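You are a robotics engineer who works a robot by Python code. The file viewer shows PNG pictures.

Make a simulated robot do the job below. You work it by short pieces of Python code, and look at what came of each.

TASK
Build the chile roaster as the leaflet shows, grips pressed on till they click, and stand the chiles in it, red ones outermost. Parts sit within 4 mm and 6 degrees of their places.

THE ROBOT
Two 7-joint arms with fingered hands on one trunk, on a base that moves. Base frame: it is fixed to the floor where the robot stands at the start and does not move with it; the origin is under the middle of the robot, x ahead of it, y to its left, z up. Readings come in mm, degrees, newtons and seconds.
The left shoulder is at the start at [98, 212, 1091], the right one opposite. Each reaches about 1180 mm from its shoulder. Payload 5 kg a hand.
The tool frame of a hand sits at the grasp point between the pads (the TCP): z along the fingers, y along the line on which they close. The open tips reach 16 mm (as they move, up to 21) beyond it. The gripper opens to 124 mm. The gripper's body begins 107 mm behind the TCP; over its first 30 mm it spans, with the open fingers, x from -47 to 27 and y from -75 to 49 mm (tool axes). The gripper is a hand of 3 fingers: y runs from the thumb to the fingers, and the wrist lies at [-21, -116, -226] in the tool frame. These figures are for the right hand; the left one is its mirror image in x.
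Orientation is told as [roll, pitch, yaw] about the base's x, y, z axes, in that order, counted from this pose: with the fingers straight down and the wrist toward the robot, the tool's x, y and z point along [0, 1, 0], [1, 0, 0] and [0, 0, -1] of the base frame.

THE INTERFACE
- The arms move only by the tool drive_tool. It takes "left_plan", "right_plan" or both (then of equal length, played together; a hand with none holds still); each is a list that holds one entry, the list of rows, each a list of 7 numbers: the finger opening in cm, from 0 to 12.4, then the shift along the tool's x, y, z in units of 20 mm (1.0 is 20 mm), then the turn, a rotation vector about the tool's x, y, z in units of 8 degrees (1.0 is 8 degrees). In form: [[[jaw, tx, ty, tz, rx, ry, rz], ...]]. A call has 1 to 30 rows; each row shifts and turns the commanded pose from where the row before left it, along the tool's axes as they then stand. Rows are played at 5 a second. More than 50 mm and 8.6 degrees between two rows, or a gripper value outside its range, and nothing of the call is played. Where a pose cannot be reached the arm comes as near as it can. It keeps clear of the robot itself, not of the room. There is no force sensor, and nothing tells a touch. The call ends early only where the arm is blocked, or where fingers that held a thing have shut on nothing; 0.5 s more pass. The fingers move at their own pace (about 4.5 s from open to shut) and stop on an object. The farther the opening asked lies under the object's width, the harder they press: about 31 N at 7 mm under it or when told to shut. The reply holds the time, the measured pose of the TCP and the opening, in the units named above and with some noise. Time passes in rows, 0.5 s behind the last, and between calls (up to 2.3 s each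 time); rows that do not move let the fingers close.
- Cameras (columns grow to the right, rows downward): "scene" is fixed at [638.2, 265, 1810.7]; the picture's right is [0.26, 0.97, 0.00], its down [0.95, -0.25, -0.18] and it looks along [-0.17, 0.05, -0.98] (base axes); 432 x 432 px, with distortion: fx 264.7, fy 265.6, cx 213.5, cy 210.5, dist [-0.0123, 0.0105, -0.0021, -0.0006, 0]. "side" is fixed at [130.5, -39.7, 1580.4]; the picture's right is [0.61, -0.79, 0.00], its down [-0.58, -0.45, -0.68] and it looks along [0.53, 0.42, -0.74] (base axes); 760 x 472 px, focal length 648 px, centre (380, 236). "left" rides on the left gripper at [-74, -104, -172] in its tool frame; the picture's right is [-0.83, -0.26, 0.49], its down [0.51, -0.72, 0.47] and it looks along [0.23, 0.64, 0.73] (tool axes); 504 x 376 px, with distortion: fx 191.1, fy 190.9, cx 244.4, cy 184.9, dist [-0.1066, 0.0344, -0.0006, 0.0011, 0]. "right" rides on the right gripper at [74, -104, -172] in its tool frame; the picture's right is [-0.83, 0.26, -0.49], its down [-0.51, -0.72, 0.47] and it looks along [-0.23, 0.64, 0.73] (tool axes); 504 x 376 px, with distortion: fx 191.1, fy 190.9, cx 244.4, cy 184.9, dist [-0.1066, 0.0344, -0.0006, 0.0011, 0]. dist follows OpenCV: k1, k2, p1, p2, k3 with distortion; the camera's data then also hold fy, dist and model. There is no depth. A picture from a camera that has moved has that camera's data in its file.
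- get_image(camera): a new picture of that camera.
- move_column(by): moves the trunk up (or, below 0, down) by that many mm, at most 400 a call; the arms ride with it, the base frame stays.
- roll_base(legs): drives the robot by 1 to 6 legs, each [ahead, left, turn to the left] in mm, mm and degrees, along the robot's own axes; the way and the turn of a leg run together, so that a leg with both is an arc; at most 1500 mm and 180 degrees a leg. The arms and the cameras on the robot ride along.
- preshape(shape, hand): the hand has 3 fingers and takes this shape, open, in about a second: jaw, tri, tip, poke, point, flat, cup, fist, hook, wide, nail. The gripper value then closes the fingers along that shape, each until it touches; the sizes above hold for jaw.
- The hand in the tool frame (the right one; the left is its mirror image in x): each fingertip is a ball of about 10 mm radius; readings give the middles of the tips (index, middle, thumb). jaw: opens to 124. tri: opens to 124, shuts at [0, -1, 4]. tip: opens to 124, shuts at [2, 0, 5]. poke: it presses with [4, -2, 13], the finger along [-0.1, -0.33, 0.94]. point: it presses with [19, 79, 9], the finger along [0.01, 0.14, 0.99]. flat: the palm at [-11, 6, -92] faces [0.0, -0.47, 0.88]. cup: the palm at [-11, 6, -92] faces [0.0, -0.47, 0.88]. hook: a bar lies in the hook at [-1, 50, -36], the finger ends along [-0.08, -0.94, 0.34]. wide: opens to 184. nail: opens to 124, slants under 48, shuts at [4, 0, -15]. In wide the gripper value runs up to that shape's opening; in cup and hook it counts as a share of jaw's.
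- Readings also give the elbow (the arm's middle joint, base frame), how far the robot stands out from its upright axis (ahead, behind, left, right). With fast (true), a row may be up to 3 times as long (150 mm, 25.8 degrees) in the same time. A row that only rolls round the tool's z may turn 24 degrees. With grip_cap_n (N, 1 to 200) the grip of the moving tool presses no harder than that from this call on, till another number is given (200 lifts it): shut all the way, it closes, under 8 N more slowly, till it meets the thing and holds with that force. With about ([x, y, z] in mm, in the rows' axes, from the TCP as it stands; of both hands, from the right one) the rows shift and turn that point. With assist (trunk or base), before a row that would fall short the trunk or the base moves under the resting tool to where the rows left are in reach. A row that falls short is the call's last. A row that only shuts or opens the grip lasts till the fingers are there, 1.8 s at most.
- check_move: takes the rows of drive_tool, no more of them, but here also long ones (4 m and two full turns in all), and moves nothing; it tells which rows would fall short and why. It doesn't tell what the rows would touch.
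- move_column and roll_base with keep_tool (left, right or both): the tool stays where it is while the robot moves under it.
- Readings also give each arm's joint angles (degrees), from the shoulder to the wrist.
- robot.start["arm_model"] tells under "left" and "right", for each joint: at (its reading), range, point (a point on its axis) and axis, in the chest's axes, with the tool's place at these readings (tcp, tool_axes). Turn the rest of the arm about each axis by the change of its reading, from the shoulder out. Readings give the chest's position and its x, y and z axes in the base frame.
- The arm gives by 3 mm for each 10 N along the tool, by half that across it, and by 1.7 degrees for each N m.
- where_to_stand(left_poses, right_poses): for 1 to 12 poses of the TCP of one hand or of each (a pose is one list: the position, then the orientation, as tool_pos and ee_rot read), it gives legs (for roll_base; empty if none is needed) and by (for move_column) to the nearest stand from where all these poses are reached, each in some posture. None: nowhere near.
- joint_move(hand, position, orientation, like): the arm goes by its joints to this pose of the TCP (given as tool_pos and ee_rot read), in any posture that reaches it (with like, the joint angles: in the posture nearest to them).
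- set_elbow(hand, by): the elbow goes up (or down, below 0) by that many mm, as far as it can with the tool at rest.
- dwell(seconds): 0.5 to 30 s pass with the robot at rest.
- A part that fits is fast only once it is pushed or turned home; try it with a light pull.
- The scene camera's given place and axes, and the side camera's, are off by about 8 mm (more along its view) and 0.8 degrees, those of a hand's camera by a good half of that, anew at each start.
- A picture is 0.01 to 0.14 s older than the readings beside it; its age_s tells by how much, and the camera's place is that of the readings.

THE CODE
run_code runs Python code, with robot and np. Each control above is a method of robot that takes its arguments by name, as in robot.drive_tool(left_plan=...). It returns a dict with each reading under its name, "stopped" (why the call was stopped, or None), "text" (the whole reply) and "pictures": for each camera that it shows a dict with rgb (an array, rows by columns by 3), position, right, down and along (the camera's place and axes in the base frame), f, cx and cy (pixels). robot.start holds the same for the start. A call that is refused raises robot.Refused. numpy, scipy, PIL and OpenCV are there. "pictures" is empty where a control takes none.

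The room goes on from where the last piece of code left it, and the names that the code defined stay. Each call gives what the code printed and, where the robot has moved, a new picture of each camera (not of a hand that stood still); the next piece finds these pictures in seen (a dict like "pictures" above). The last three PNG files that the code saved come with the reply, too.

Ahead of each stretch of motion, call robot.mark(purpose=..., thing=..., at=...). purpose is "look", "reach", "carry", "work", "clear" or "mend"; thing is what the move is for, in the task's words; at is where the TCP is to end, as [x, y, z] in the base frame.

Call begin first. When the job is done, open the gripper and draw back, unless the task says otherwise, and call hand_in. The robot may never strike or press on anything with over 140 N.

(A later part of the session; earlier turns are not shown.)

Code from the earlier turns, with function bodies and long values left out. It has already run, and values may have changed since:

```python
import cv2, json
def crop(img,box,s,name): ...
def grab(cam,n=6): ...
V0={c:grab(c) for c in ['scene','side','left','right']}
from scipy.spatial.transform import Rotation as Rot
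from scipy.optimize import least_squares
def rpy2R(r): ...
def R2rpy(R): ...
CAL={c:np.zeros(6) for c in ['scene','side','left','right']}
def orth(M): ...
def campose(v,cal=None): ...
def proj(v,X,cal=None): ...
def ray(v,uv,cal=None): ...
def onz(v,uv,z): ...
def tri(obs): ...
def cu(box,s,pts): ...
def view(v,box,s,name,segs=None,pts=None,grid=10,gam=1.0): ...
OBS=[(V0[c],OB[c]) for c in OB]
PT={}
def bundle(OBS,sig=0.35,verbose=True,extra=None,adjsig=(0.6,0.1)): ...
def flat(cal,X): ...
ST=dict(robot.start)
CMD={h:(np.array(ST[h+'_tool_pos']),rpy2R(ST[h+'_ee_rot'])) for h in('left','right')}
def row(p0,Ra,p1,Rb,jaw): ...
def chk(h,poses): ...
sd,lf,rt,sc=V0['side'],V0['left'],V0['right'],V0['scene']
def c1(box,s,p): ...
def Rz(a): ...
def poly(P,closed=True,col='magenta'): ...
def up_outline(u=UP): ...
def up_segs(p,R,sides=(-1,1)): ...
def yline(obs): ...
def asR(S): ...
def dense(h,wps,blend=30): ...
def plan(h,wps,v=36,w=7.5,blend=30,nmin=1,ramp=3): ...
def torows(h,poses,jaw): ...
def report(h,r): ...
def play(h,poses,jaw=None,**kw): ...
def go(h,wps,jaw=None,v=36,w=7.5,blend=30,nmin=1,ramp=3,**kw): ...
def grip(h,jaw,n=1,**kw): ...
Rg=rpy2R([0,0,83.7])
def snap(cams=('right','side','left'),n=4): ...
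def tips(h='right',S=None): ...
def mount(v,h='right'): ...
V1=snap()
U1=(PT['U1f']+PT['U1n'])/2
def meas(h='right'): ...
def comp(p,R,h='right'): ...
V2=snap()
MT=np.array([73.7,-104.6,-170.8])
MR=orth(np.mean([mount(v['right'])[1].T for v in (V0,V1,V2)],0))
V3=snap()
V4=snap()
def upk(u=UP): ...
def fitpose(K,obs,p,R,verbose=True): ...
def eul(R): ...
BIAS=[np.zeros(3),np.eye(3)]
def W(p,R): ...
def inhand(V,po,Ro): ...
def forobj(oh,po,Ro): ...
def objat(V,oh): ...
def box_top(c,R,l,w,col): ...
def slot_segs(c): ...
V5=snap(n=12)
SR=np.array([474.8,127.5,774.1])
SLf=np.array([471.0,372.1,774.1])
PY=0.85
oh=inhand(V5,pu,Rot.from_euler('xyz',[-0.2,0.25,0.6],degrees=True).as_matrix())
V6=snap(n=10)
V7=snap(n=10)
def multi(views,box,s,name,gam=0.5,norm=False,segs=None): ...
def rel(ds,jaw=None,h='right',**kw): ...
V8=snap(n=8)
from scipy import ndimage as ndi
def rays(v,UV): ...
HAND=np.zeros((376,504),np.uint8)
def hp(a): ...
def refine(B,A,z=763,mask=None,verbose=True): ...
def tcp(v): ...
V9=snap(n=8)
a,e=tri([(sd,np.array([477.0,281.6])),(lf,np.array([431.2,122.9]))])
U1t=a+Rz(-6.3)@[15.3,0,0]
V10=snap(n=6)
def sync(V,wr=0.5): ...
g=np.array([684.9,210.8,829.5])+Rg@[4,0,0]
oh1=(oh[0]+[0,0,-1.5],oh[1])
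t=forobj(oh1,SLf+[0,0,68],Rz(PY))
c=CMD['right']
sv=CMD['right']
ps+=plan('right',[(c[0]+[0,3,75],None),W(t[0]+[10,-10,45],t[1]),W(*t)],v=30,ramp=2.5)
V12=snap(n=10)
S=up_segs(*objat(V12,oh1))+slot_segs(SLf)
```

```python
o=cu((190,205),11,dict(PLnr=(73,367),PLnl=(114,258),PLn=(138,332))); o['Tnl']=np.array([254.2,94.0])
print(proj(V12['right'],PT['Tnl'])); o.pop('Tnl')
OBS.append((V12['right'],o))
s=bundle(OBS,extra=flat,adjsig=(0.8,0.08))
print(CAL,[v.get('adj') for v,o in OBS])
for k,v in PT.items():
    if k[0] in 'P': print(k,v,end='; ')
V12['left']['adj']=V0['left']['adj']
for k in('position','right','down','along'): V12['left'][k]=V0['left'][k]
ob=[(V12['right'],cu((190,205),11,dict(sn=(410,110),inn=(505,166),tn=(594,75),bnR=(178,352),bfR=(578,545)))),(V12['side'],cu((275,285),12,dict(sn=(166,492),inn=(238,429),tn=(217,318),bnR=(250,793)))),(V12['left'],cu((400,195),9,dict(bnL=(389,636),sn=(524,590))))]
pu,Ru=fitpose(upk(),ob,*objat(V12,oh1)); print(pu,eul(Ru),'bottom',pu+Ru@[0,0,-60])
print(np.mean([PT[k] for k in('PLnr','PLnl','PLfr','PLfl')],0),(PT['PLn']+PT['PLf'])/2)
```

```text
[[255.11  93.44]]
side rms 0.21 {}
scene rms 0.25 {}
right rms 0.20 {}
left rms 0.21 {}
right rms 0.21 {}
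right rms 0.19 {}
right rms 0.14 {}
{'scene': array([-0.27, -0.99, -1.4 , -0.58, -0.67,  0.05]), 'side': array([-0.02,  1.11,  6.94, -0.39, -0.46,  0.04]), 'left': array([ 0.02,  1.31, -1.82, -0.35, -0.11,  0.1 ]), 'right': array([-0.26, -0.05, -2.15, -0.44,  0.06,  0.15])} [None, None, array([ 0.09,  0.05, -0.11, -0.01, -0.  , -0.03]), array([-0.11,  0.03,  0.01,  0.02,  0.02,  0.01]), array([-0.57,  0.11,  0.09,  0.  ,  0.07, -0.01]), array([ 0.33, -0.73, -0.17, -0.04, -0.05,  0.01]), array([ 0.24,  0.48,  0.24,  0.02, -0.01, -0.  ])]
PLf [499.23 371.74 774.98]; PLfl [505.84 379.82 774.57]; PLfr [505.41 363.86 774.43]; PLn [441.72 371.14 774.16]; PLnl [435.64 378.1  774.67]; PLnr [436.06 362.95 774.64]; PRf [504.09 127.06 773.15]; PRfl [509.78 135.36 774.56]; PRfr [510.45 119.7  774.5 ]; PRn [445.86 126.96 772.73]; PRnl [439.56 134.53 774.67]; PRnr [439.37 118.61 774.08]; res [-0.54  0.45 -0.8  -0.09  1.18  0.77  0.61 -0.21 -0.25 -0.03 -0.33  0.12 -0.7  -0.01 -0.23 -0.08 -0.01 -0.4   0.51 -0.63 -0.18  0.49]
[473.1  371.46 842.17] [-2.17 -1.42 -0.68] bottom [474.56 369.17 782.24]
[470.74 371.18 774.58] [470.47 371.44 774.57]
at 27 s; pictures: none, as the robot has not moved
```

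```python
def samp(v,UV):
    a=np.asarray(v['rgb'],float)
    if 'spl' not in v: v['spl']=[ndi.spline_filter(a[...,c],3) for c in range(3)]
    return np.stack([ndi.map_coordinates(v['spl'][c],[UV[...,1]-.5,UV[...,0]-.5],order=3,prefilter=False,mode='nearest') for c in range(3)],-1)
def edgepts(v,A,B,t0=0.1,t1=0.9,n=4,rng=1.6,wt=None,sign=0):
    out=[]; ts=np.linspace(t0,t1,n+1); ds=np.arange(-rng-.5,rng+.51,0.1)
    for i in range(n):
        X=A+np.outer(np.linspace(ts[i],ts[i+1],11),B-A); u=proj(v,X); d=u[-1]-u[0]; d/=np.linalg.norm(d); nr=np.array([-d[1],d[0]])
        pr=samp(v,u[:,None,:]+ds[None,:,None]*nr).mean(0)
        g=pr[10:]-pr[:-10]
        g=np.linalg.norm(g,axis=1) if wt is None else (g@np.array(wt))*sign if sign else abs(g@np.array(wt))
        j=np.argmax(g); out.append(((ts[i]+ts[i+1])/2,u[5]+nr*ds[5:-5][j],nr,ds[5:-5][j],g[j]))
    return out
def fitedges(E,p,R,pts=None,K=None,prior=(5,3),it=2,verbose=True):
    p0,R0_=p,R
    for _ in range(it):
        M=[]
        for v,a,b,kw in E:
            a,b=np.array(a,float),np.array(b,float)
            M.append([(v,a+t*(b-a),u,nr) for t,u,nr,d,g in edgepts(v,p+R@a,p+R@b,**kw)])
        def f(x):
            Rr=Rot.from_rotvec(np.radians(x[3:])).as_matrix()@R0_; q=p0+x[:3]
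            r=[(proj(v,q+Rr@X)[0]-u)@nr/0.25 for m in M for v,X,u,nr in m]
            if pts: r+=list(np.concatenate([(proj(v,np.array([K[k] for k in o])@Rr.T+q)-np.array(list(o.values()))).ravel()/0.5 for v,o in pts]))
            return np.r_[r,x/(np.repeat(prior,3) if len(prior)==2 else np.array(prior))]
        s=least_squares(f,np.zeros(6),loss='soft_l1'); p=p0+s.x[:3]; R=Rot.from_rotvec(np.radians(s.x[3:])).as_matrix()@R0_
    if verbose:
        i=0
        for m,e in zip(M,E): print(e[0]['cam'],(s.fun[i:i+len(m)]*.25),end=' | '); i+=len(m)
        print('\nsd',np.sqrt(np.diag(np.linalg.inv(s.jac.T@s.jac))))
    return p,R
vr,vs,vl=V12['right'],V12['side'],V12['left']
E=[(vr,[-28,-1.5,-60],[28,-1.5,-60],dict(n=6,wt=[1,0.3,0],sign=-1,rng=1.0)),(vs,[-28,-1.5,-60],[28,-1.5,-60],dict(t0=.05,t1=.7,n=5,wt=[1,0.5,0.5],sign=-1,rng=1.0)),
   (vr,[-28,1.5,-60],[-28,1.5,0],dict(t0=.12,t1=.28,n=1)),(vs,[-28,-1.5,-60],[-28,-1.5,0],dict(n=4,rng=0.9,wt=[1,0,0],sign=-1)),(vr,[28,-1.5,-60],[28,-1.5,0],dict(t0=.04,t1=.35,n=2)),
   (vl,[-28,1.5,-60],[28,1.5,-60],dict(t0=.08,t1=.55,n=4,wt=[0,0,1])),(vl,[-28,1.5,-60],[-28,1.5,0],dict(t0=.1,t1=.7,n=3,wt=[0,0,1]))]
ob2=[(v,{k:u for k,u in o.items() if k!='tn'}) for v,o in ob]
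pu2,Ru2=fitedges(E,pu,Ru,ob2,upk()); print(pu2,eul(Ru2),'bottom',pu2+Ru2@[0,0,-60])
SLf=np.array([470.65,371.3,774.55]); SR=np.array([474.85,127.05,774.5]); PY=0.95
for v in (vr,vs): print(v['cam'],[round(e[3],2) for e in edgepts(v,SLf+Rz(PY)@[-35,-7.7,0],SLf+Rz(PY)@[35,-7.7,0],t0=.05,t1=.65,n=5)],[round(e[3],2) for e in edgepts(v,SLf+Rz(PY)@[-29,-2.5,0],SLf+Rz(PY)@[29,-2.5,0],t0=.05,t1=.65,n=5,wt=[1,1,1],sign=1)])
S=up_segs(pu2,Ru2)+slot_segs(SLf)
multi([vr,vs,vl],[(195,205,260,265),(280,295,325,365),(420,235,465,280)],10,'a.png',segs=[S,S,S])
```

```text
right [0.01 0.1  0.19 0.28 0.18 0.07] | side [-0.48 -0.39 -0.3  -0.21 -0.22] | right [0.43] | side [-0.18 -0.36 -0.23 -0.01] | right [-1.   -1.08] | left [1.42 1.4  1.39 1.38] | left [-0.76 -0.69 -0.72] | 
sd [0.53 0.84 1.09 0.57 0.55 0.62]
[474.03 372.07 839.75] [-1.62 -0.52 -0.23] bottom [474.57 370.38 779.77]
right [np.float64(-0.2), np.float64(-0.2), np.float64(-0.3), np.float64(-0.2), np.float64(-0.2)] [np.float64(-0.4), np.float64(-0.2), np.float64(-0.2), np.float64(-0.1), np.float64(-0.2)]
side [np.float64(0.0), np.float64(0.1), np.float64(0.1), np.float64(0.2), np.float64(0.2)] [np.float64(0.0), np.float64(0.0), np.float64(0.0), np.float64(0.1), np.float64(0.1)]
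at 27 s; pictures: a.png
```

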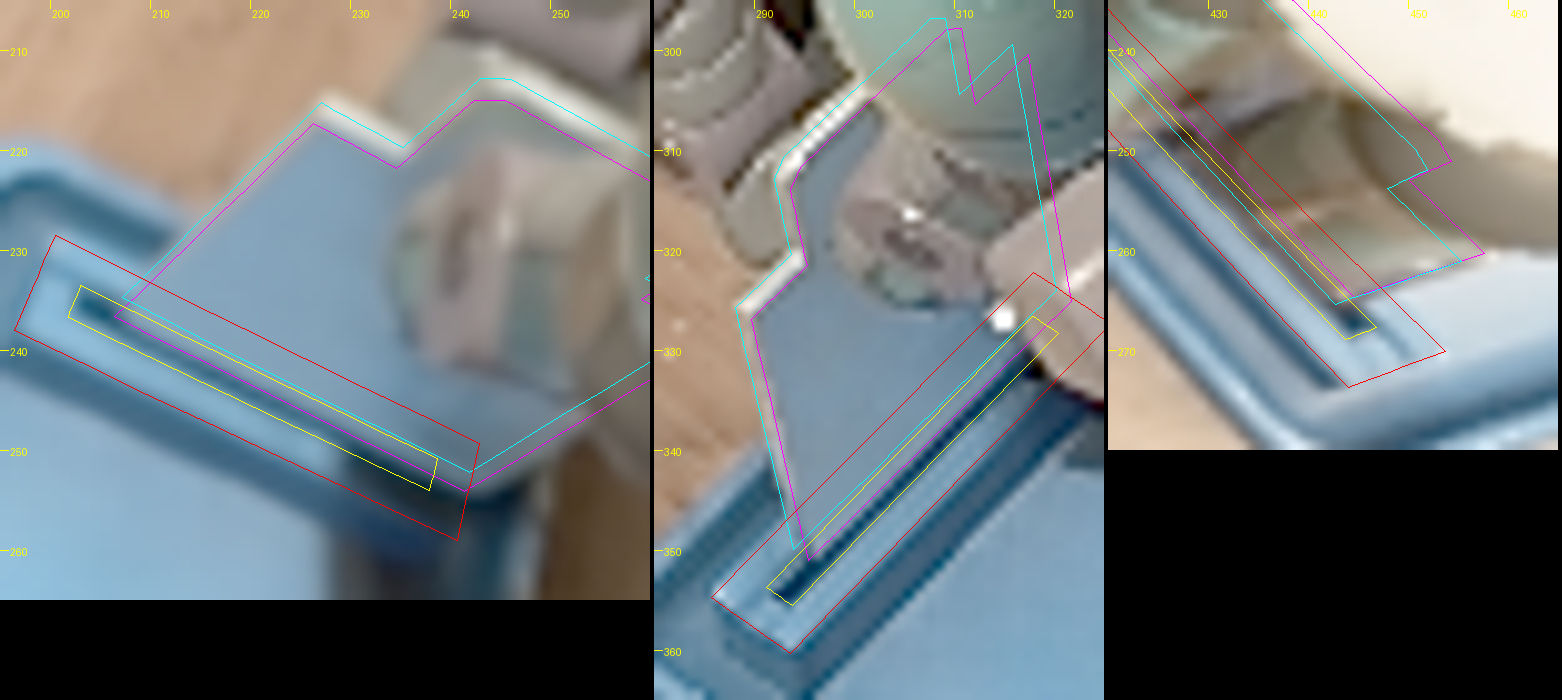

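```python
def moveobj(p0,Ra,p1,Rb):
    c=CMD['right']; D=Rb@Ra.T; return p1+D@(c[0]-p0),D@c[1]
def E3(*a): return Rot.from_euler('xyz',a,degrees=True).as_matrix()
t=moveobj(np.array([474.6,369.8,781.]),E3(-1.9,-0.8,-0.2),SLf+[0,0,1.5],Rz(PY))
go('right',[t],v=4,w=1.5)
V13=snap(n=10); refine(V13['right'],V12['right']); print(ST['right_fingertips'])
def fixleft(V):
    V['left']['adj']=V0['left']['adj']
    for k in('position','right','down','along'): V['left'][k]=V0['left'][k]
fixleft(V13)
S=up_segs(SLf+[0,0,61.5],Rz(PY))+slot_segs(SLf)
vv=[V13[c] for c in('right','side','left')]
multi(vv,[(195,205,260,265),(280,295,325,365),(420,235,465,280)],10,'a.png',segs=[S,S,S])
multi(vv,[(195,205,260,265),(280,295,325,365),(420,235,465,280)],10,'b.png',gam=.7)
```

```text
t 28.8 stopped None pos [466.5 371.  846. ] rot [0.6, -6.4, 91.5] open 0.0 | err [ 0.43  0.08 -0.56] [0.01 0.06 0.02]
refine n 87 med 0.45 adj [ 0.36  0.49  1.73 -0.06  0.08  0.12]
[[8.6, 7.0, 5.2], [-17.1, 6.3, 3.3], [0.6, -10.4, 3.1]]
at 29 s; pictures: scene, right, side, a.png, b.png
```

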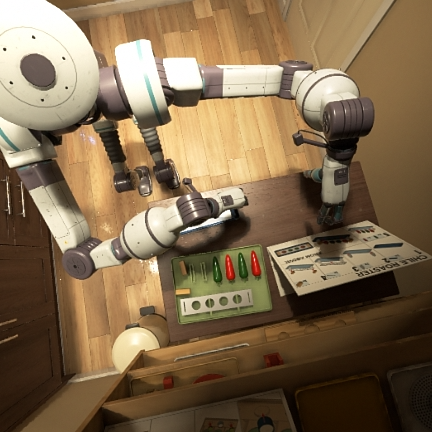

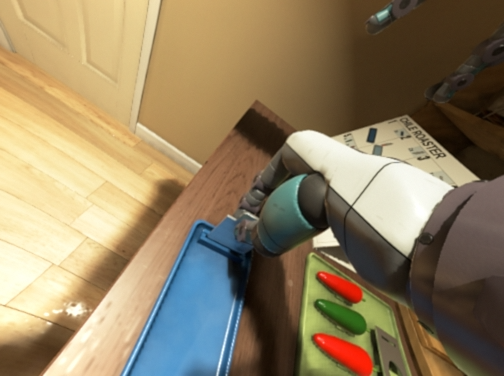

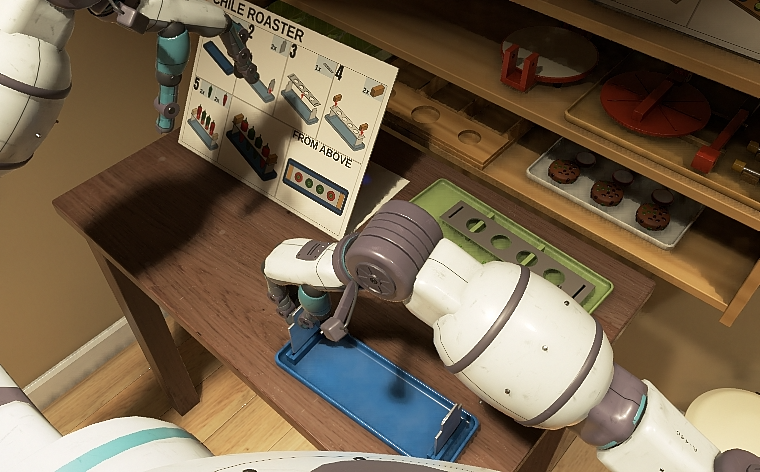

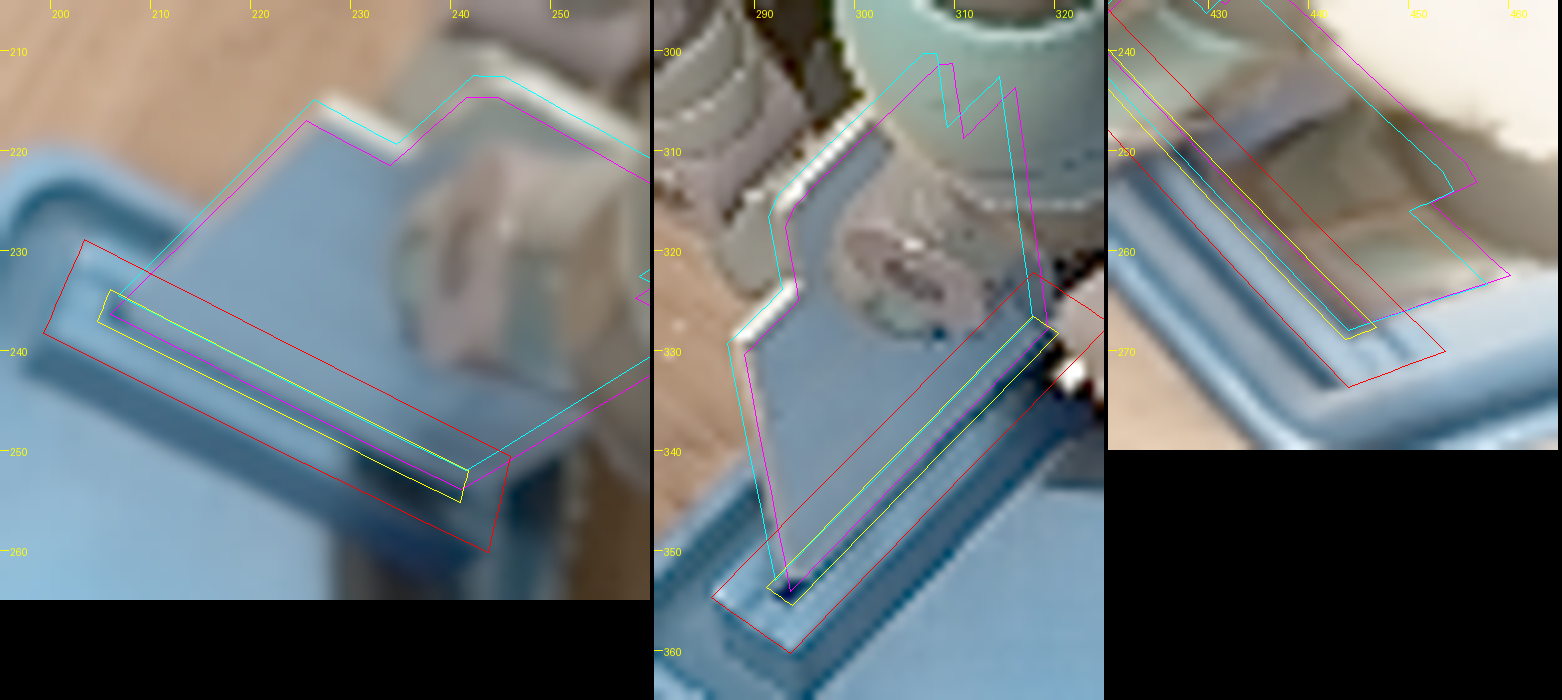

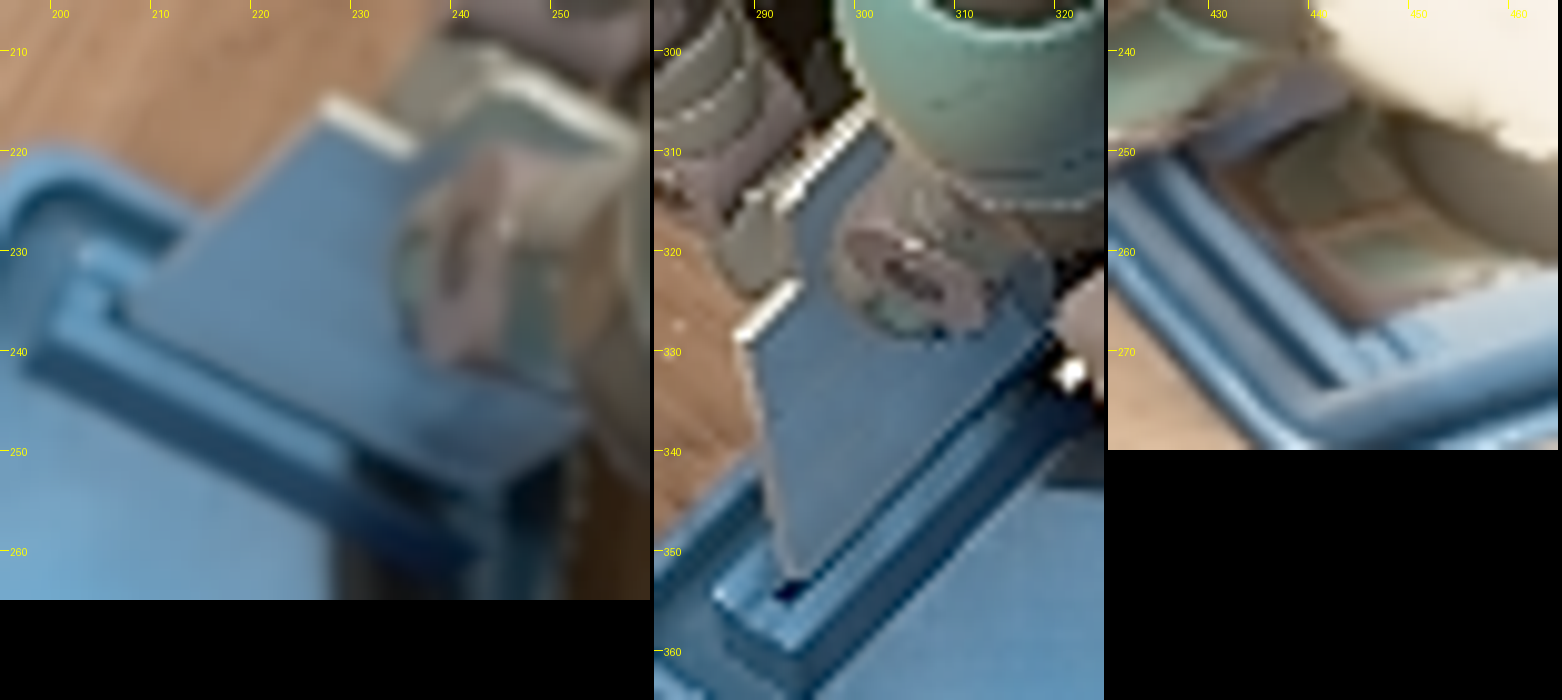

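```python
rel([[-0.9,0.7,-1],[-0.9,0.7,-2.5],[-0.9,0.7,-4.5],[-0.9,0.7,-6.5],[-0.9,0.7,-8.5]])
V14=snap(n=8); fixleft(V14); print(ST['right_fingertips'])
S=up_segs(SLf+[0,0,55],Rz(PY))+slot_segs(SLf)
vv=[V14[c] for c in('right','side','left')]
multi(vv,[(195,205,260,265),(280,295,325,365),(420,235,465,280)],10,'a.png',segs=[S,S,S])
multi(vv,[(195,205,260,265),(280,295,325,365),(420,235,465,280)],10,'b.png',gam=.7)
```

```text
t 30.1 stopped None pos [466.9 372.4 837.5] rot [0.6, -6.4, 91.5] open 0.0 | err [ 1.73  0.78 -0.56] [0.01 0.06 0.02]
[[8.6, 7.0, 5.2], [-17.1, 6.3, 3.3], [0.6, -10.4, 3.1]]
at 30 s; pictures: scene, right, side, a.png, b.png
```

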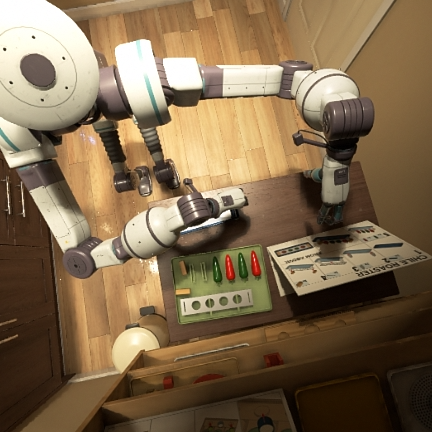

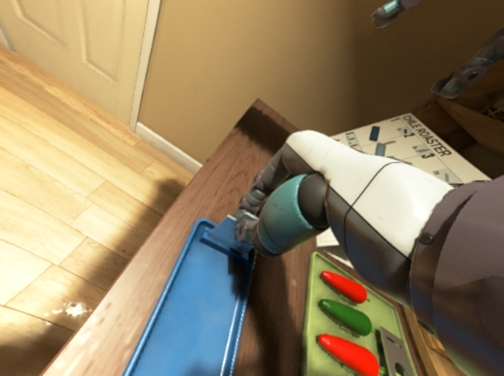

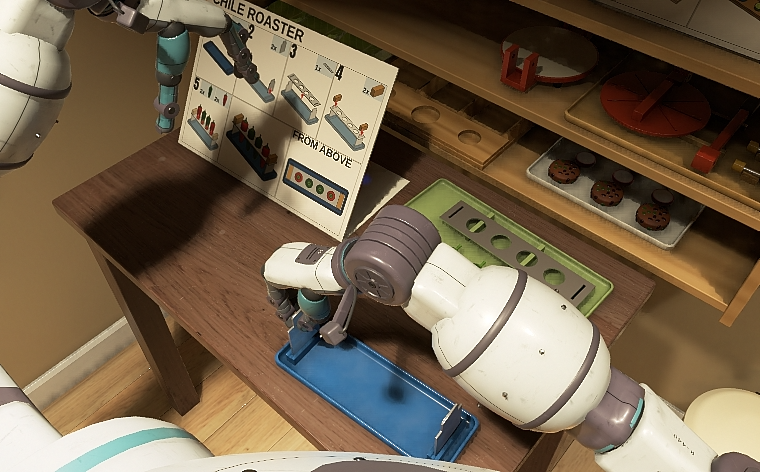

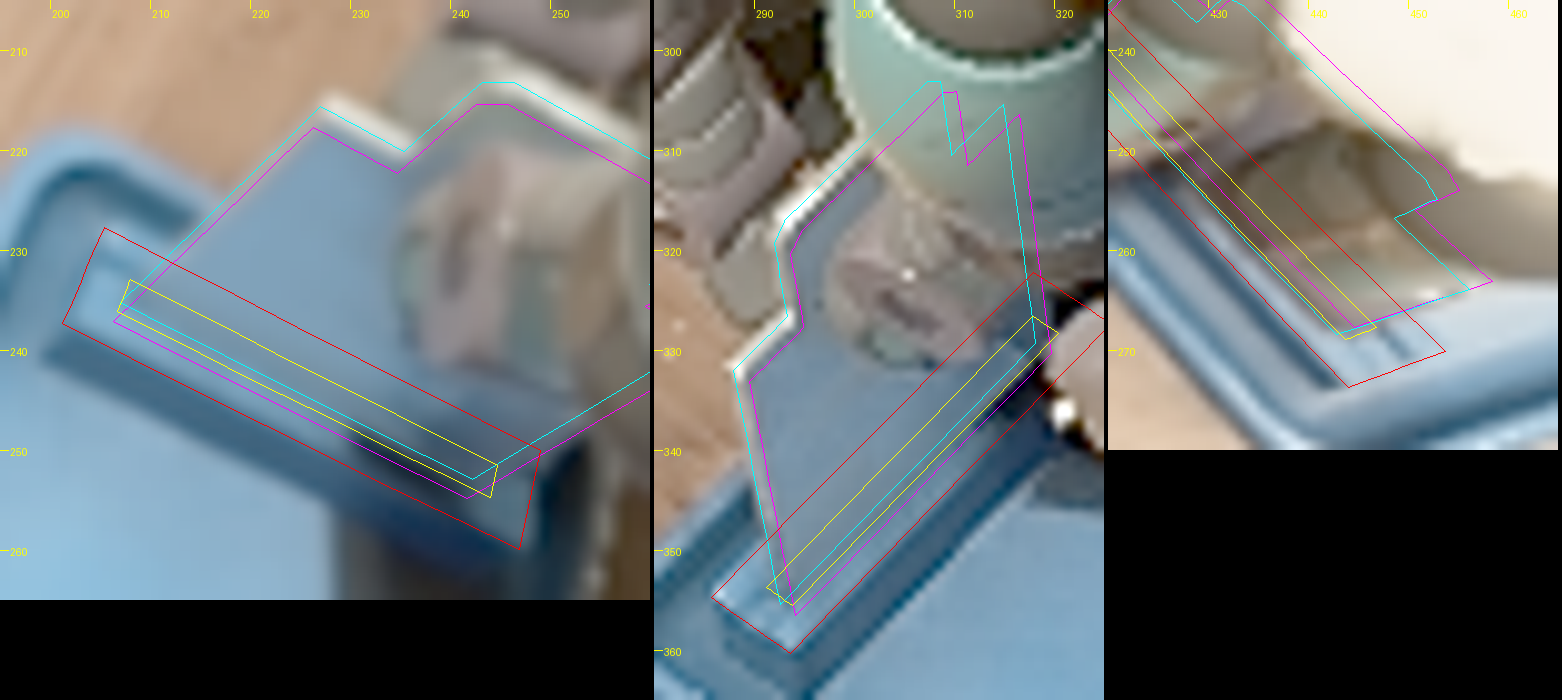

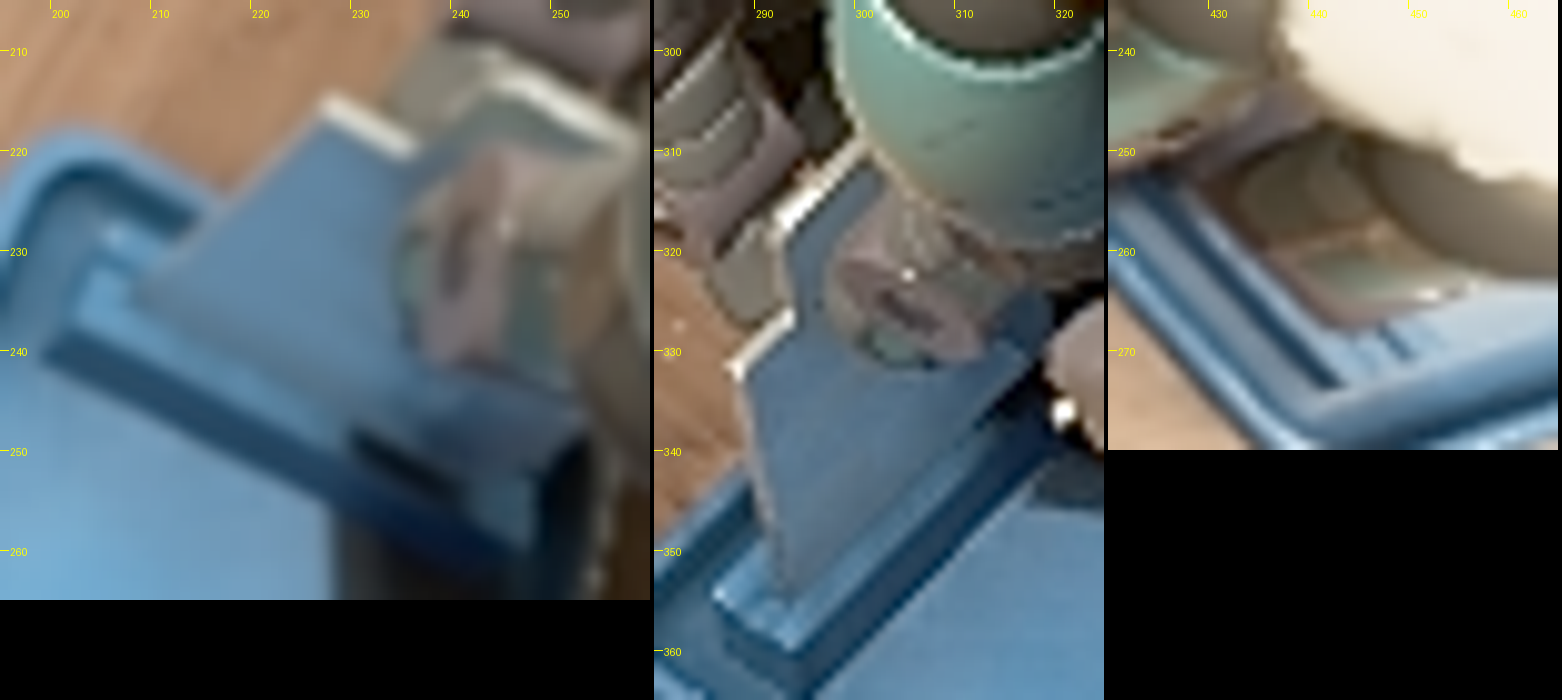

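```python
rel([[0,0,-2.5],[0,0,-5.5],[0,0,-8.5],[0,0,-11]])
V15=snap(n=8); fixleft(V15); print(ST['right_fingertips'])
refine(V14['right'],V12['right']); refine(V15['right'],V14['right'])
for V in (V12,V13,V14,V15): print(tcp(V['right'])[0],tcp(V['right'])[0]-V['right']['CMD']['right'][0])
S=up_segs(SLf+[0,0,46],Rz(PY))+slot_segs(SLf)
vv=[V15[c] for c in('right','side','left')]
multi(vv,[(195,205,260,265),(280,295,325,365),(420,235,465,280)],10,'a.png',segs=[S,S,S])
# plate and tray for the next grasp
PC=np.mean([PT[k] for k in 'ABCD'],0); d=(PT['A']+PT['B']-PT['C']-PT['D']); PYAW=np.degrees(np.arctan2(-d[0],d[1])); print(PC,PYAW,np.linalg.norm(d)/2,np.mean([PT['H%d'%i] for i in(1,2,3,4)],0))
print(np.linalg.norm(PT['SLn']+PT['SLf']-PT['SRn']-PT['SRf'])/2,np.linalg.norm(SLf-SR),np.linalg.norm(PT['H1']-PT['H4'])/3)
print('tray far right rim',tri([(sd,c1((340,170),4,(1089,467))),(rt,c1((0,70),5,(979,549))),(lf,c1((290,60),5,(657,97))),(V1['right'],c1((140,170),6.5,(1010,1068)))]))
print('tray far left rim',tri([(sd,c1((340,170),4,(408,37))),(rt,c1((0,70),5,(347,102))),(lf,c1((290,60),5,(84,401)))]))
view(V10['right'],(235,250,315,376),9,'b.png',gam=.7)
view(sd,(430,175,620,315),6,'c.png')
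```

```text
t 31.2 stopped None pos [465.1 372.  827.6] rot [0.6, -6.5, 91.5] open 0.0 | err [-0.07  0.38  0.54] [0.11 0.07 0.02]
[[8.6, 7.0, 5.2], [-17.1, 6.3, 3.3], [-1.1, -10.2, 1.0]]
refine n 89 med 0.56 adj [ 0.9  -0.02  2.02 -0.03  0.34 -0.08]
refine n 87 med 0.48 adj [ 2.16 -0.48  3.06 -0.15  0.55 -0.02]
[468.48 372.11 851.18] [-0.56  0.26 -0.23]
[466.09 371.09 847.52] [0.02 0.17 0.96]
[465.89 373.   840.14] [0.72 1.38 2.08]
[465.14 371.67 831.34] [-0.04  0.05  4.28]
[804.89 221.43 777.  ] -6.653151165736002 269.3232392478723 [804.43 221.52 777.02]
244.22402088960922 244.286112990485 52.08080587057838
tray far right rim (array([845.54,  65.65, 764.  ]), array([ 0.23, -0.44,  0.53,  0.1 ,  0.15,  0.2 , -0.41, -0.31]))
tray far left rim (array([879.8 , 416.08, 767.39]), array([-1.17,  0.04,  0.64,  0.22,  0.03, -1.  ]))
at 31 s; pictures: scene, right, side, a.png, b.png, c.png
```

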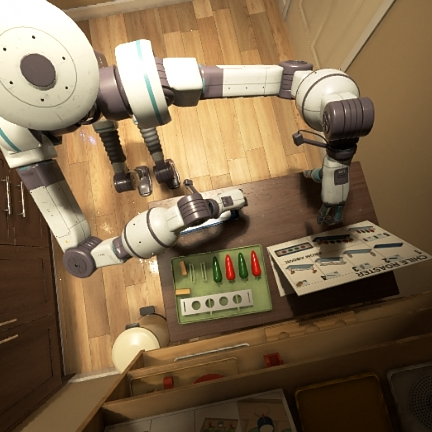

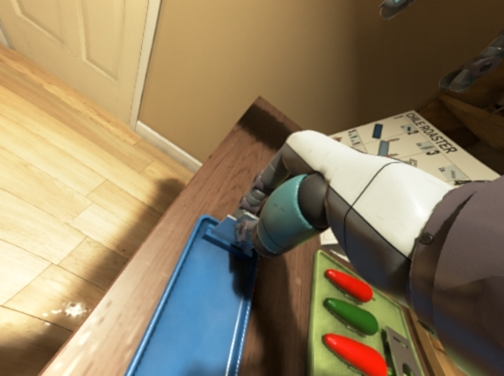

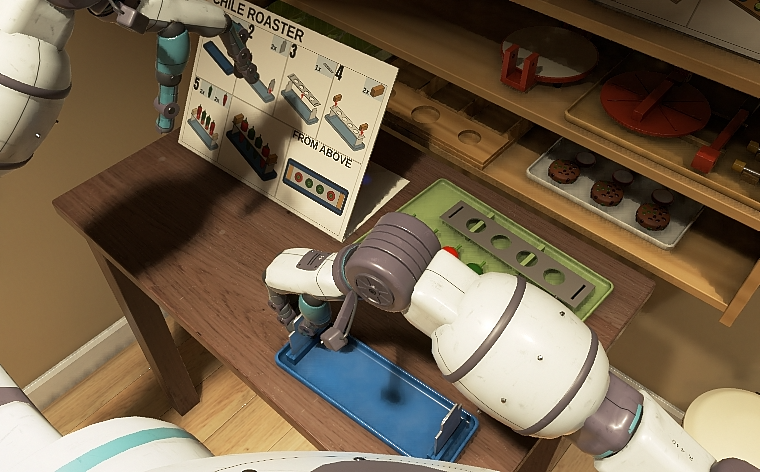

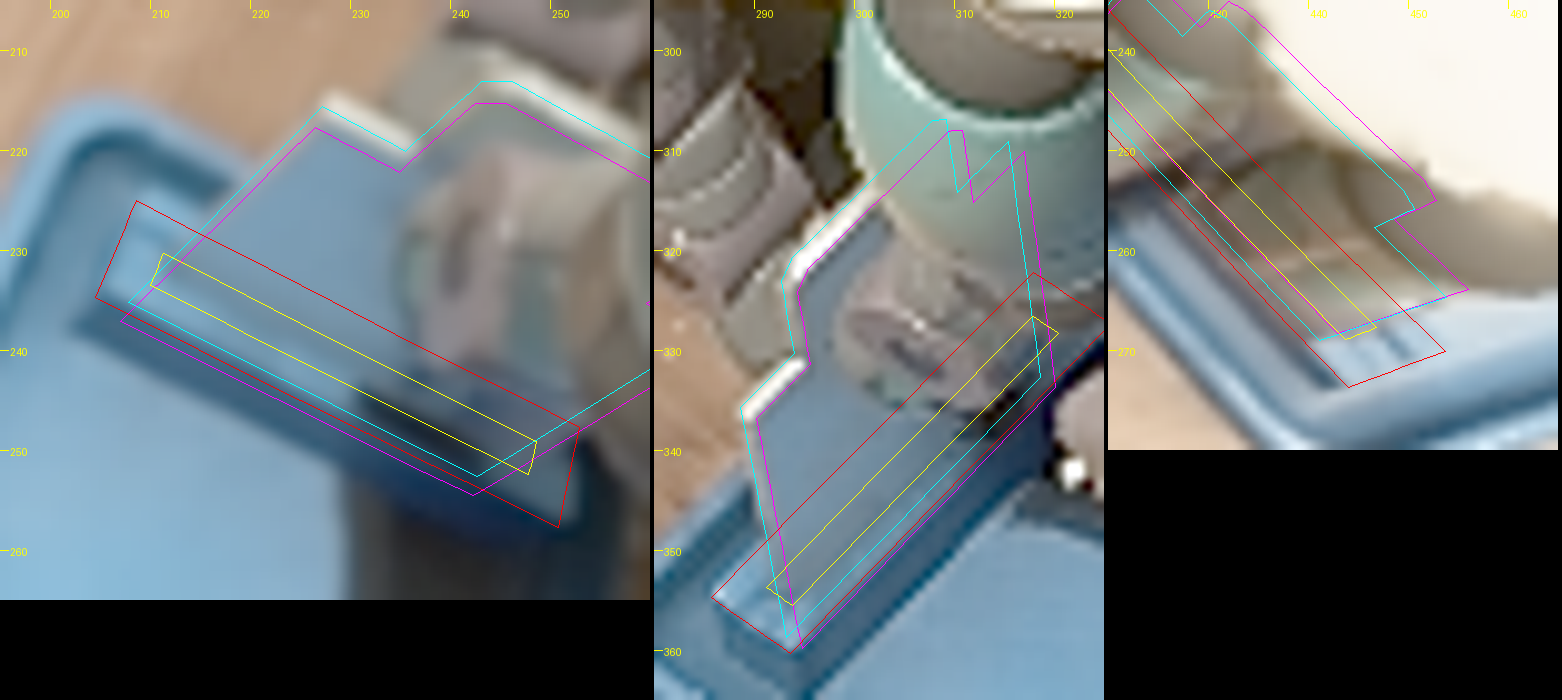

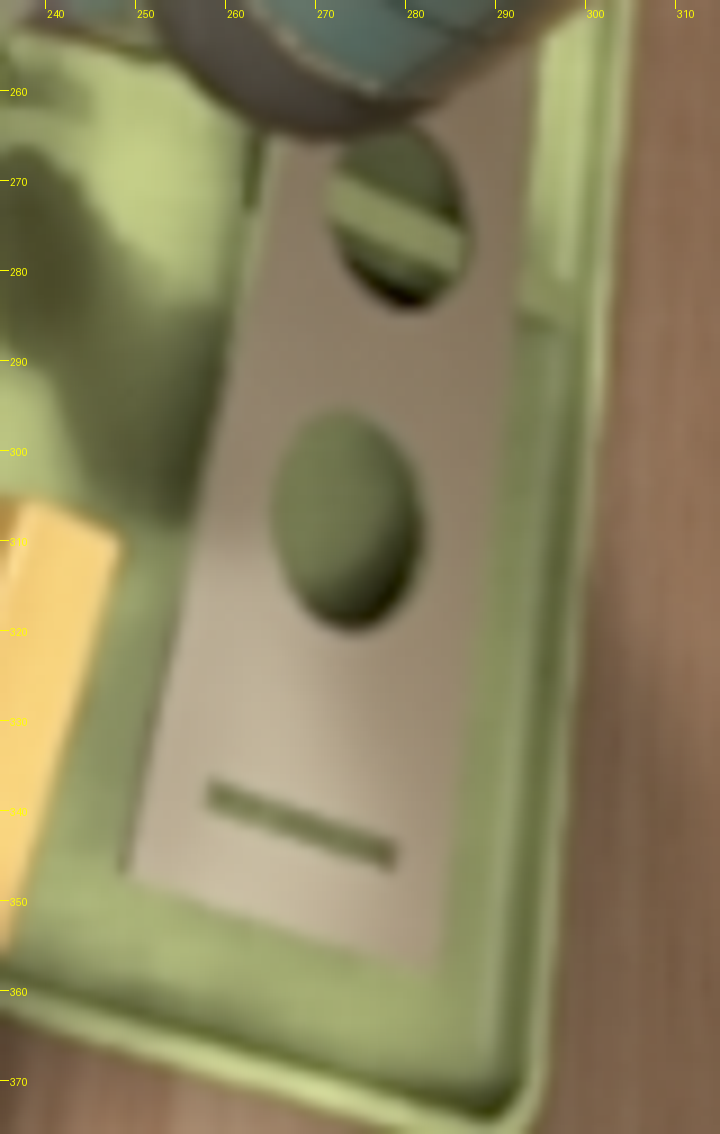

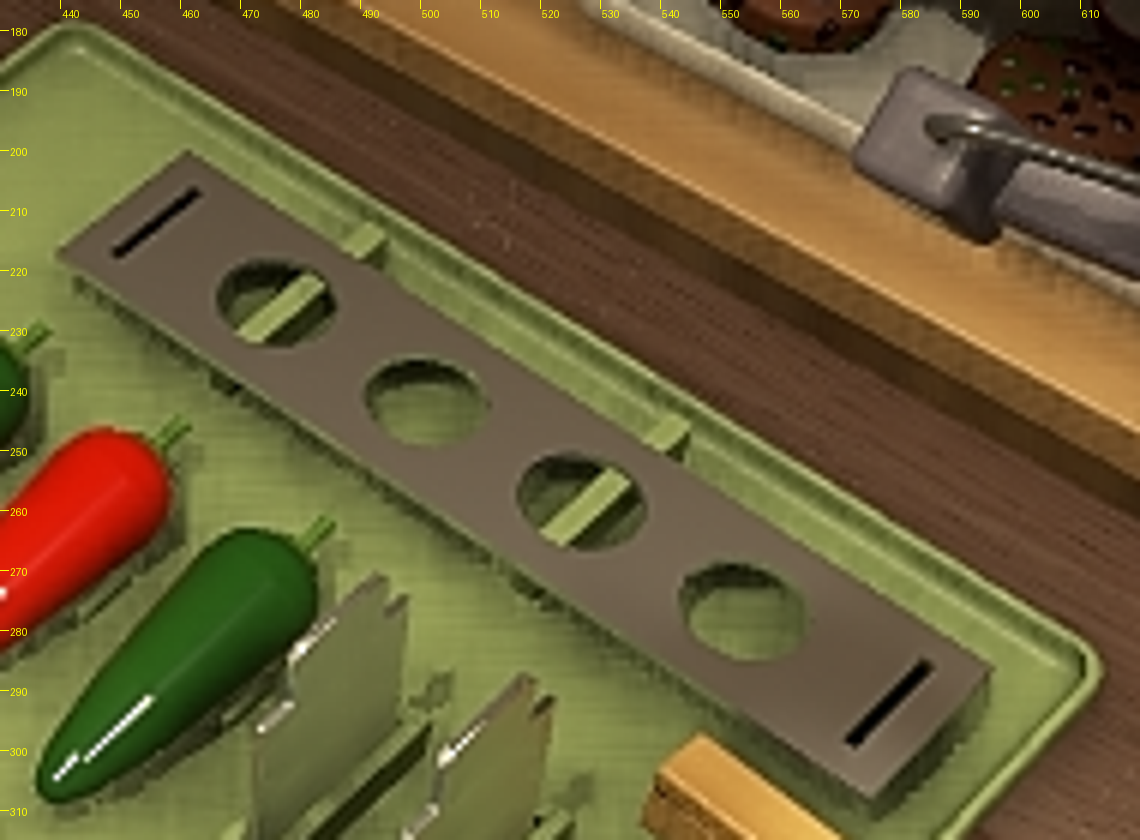

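```python
print(chk('right',[((465,372,900),(0,-6,91)),((805,227,850),(0,0,-6.6)),((805,227,781),(0,0,-6.6)),((805,227,890),(0,0,-6.6)),((472,255,890),(0,0,1)),((472,255,826),(0,0,1)),((472,255,890),(0,0,1))])['text'])
AM=robot.start['arm_model']
def fk(q,h='right',S=None):
    S=S or ST; m=AM[h]; R=np.eye(3); t=np.zeros(3); P=[]
    for i in range(7):
        p=np.array(m['point'][i]); a=np.array(m['axis'][i]); P.append(R@p+t)
        Ri=Rot.from_rotvec(a/np.linalg.norm(a)*np.radians(q[i]-m['at'][i])).as_matrix()
        t=t+R@(p-Ri@p); R=R@Ri
    C=np.array(S['chest axes']).T; c=np.array(S['chest position'])
    return c+C@(R@m['tcp']+t),C@R@np.array(m['tool_axes']).T,np.array(P)@C.T+c
p,R,J=fk(ST['right_joint angles']); print(p,R2rpy(R),ST['right_joint angles'],J[3],ST['right_elbow'])
def ik(p,R,q0,h='right',w=0.02):
    lo,hi=np.array(AM[h]['range']).T; R=asR(R); q0=np.clip(q0,lo+1,hi-1)
    def f(q):
        a,B,_=fk(q,h); return np.r_[a-p,np.degrees(Rot.from_matrix(B@R.T).as_rotvec())*4,w*(q-q0)]
    s=least_squares(f,q0,bounds=(lo,hi)); return s.x,np.linalg.norm(s.fun[:6])
q=np.array(ST['right_joint angles'])
for p,r in [((465,372,900),(0,-6,91)),((635,300,890),(0,-3,45)),((805,227,850),(0,0,-6.6)),((805,227,781),(0,0,-6.6)),((640,240,890),(0,0,-3)),((472,255,870),(0,0,1)),((472,255,826),(0,0,1))]:
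    q,e=ik(np.array(p),r,q); print(p,q.round(),round(e,1),fk(q)[2][[3,5]].round().tolist())
```

```text
every row is in reach
right fingertips at the last pose, as now bent (base frame): [[479.0, 264.0, 885.0], [480.0, 239.0, 886.0], [463.0, 254.0, 888.0]]
[465.05 370.85 827.75] [ 0.66 -6.52 91.45] [98.0, 0.2, -72.7, 108.5, 61.8, -70.1, 7.7] [ 525.09 -180.2   876.36] [524.1, -177.9, 876.7]
(465, 372, 900) [103.  -2. -69. 109.  66. -75.  11.] 0.0 [[543.0, -162.0, 920.0], [489.0, 234.0, 1112.0]]
(635, 300, 890) [104.   3. -66. 105.  44. -87.  42.] 0.0 [[547.0, -208.0, 924.0], [560.0, 195.0, 1109.0]]
(805, 227, 850) [ 105.   -0.  -66.   84.   28. -101.   71.] 0.0 [[550.0, -178.0, 936.0], [688.0, 219.0, 1075.0]]
(805, 227, 781) [101.   1. -69.  83.  25. -97.  73.] 0.0 [[538.0, -185.0, 902.0], [688.0, 219.0, 1006.0]]
(640, 240, 890) [ 108.    1.  -71.  106.   37. -115.   86.] 0.0 [[557.0, -187.0, 956.0], [523.0, 225.0, 1115.0]]
(472, 255, 870) [ 120.   -3.  -86.  121.   53. -115.  113.] 0.0 [[571.0, -153.0, 1042.0], [357.0, 232.0, 1095.0]]
(472, 255, 826) [ 118.   -2.  -90.  121.   50. -112.  114.] 0.0 [[569.0, -156.0, 1022.0], [357.0, 232.0, 1051.0]]
at 31 s; pictures: scene, side
```

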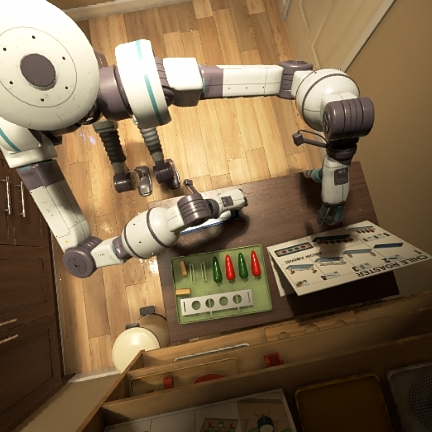

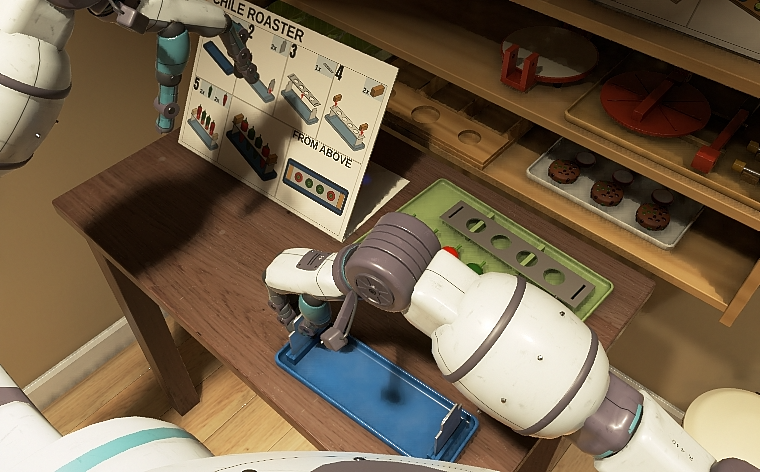

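```python
robot.mark(purpose='clear',thing='second upright',at=(CMD['right'][0]+[0,0,45]).tolist())
rel([[0,0,1.0]]*5,jaw=[0,4,9,14,14])
PC=np.array([804.7,221.5,777.0]); Rp=rpy2R([0,0,PYAW])
gp=PC+[0,0,4.5]+Rp@[6,0,0]
robot.mark(purpose='reach',thing='plate with four holes',at=gp.tolist())
c=CMD['right']
go('right',[(c[0]+[0,0,65],None),(gp+[-50,15,115],Rp),(gp+[0,0,45],Rp)],jaw=[14,20,30,72],blend=[28,30],v=36,w=8)
V16=snap(n=8); fixleft(V16); sync(V16); print(ST['right_fingertips'],ST['right_joint angles'])
def circ(c,R,r,col,n=20): return poly([c+R@[r*np.cos(a),r*np.sin(a),0] for a in np.linspace(0,2*np.pi,n,endpoint=False)],col=col)
def plate_segs(p,R,col='magenta'):
    S=box_top(p,R,56.3,269.3,col)
    for y in(-122.1,122.1): S+=box_top(p+R@[0,y,0],R,36,4.5,col)
    for y in(-78,-26,26,78): S+=circ(p+R@[0,y,0],R,17,col)
    return S
S=up_segs(SLf+[0,0,46],Rz(PY))+up_segs(SR+[0,0,46],Rz(PY))+plate_segs(PC,Rz(PYAW))
view(V16['right'],(110,130,370,330),5,'a.png',S,pts=tips())
multi([V16['side'],V16['side'],V16['left']],[(425,395,470,465),(280,295,325,365),(405,220,465,280)],10,'b.png',segs=[S,S,S],gam=.8)
multi([V16['side'],V16['side'],V16['left']],[(425,395,470,465),(280,295,325,365),(405,220,465,280)],10,'c.png',gam=.8)
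```

```text
t 32.8 stopped None pos [465.2 371.6 827.9] rot [0.6, -6.4, 91.5] open 13.8 | err [ 0.03 -0.02 -0.16] [0.01 0.06 0.02]
t 37.1 stopped None pos [805.2 228.6 826.2] rot [0.0, -0.1, -6.6] open 69.6 | err [-0.2   1.14 -0.3 ] [-0.01 -0.1   0.05]
bias [ 0.41  1.12 -0.62] [-0.03 -0.07  0.1 ]
[[9.1, 44.8, 5.1], [-15.5, 45.4, 3.9], [-1.3, -46.8, 2.9]] [114.4, 3.3, -80.4, 84.1, 40.5, -93.3, 82.0]
at 37 s; pictures: scene, right, side, a.png, b.png, c.png
```

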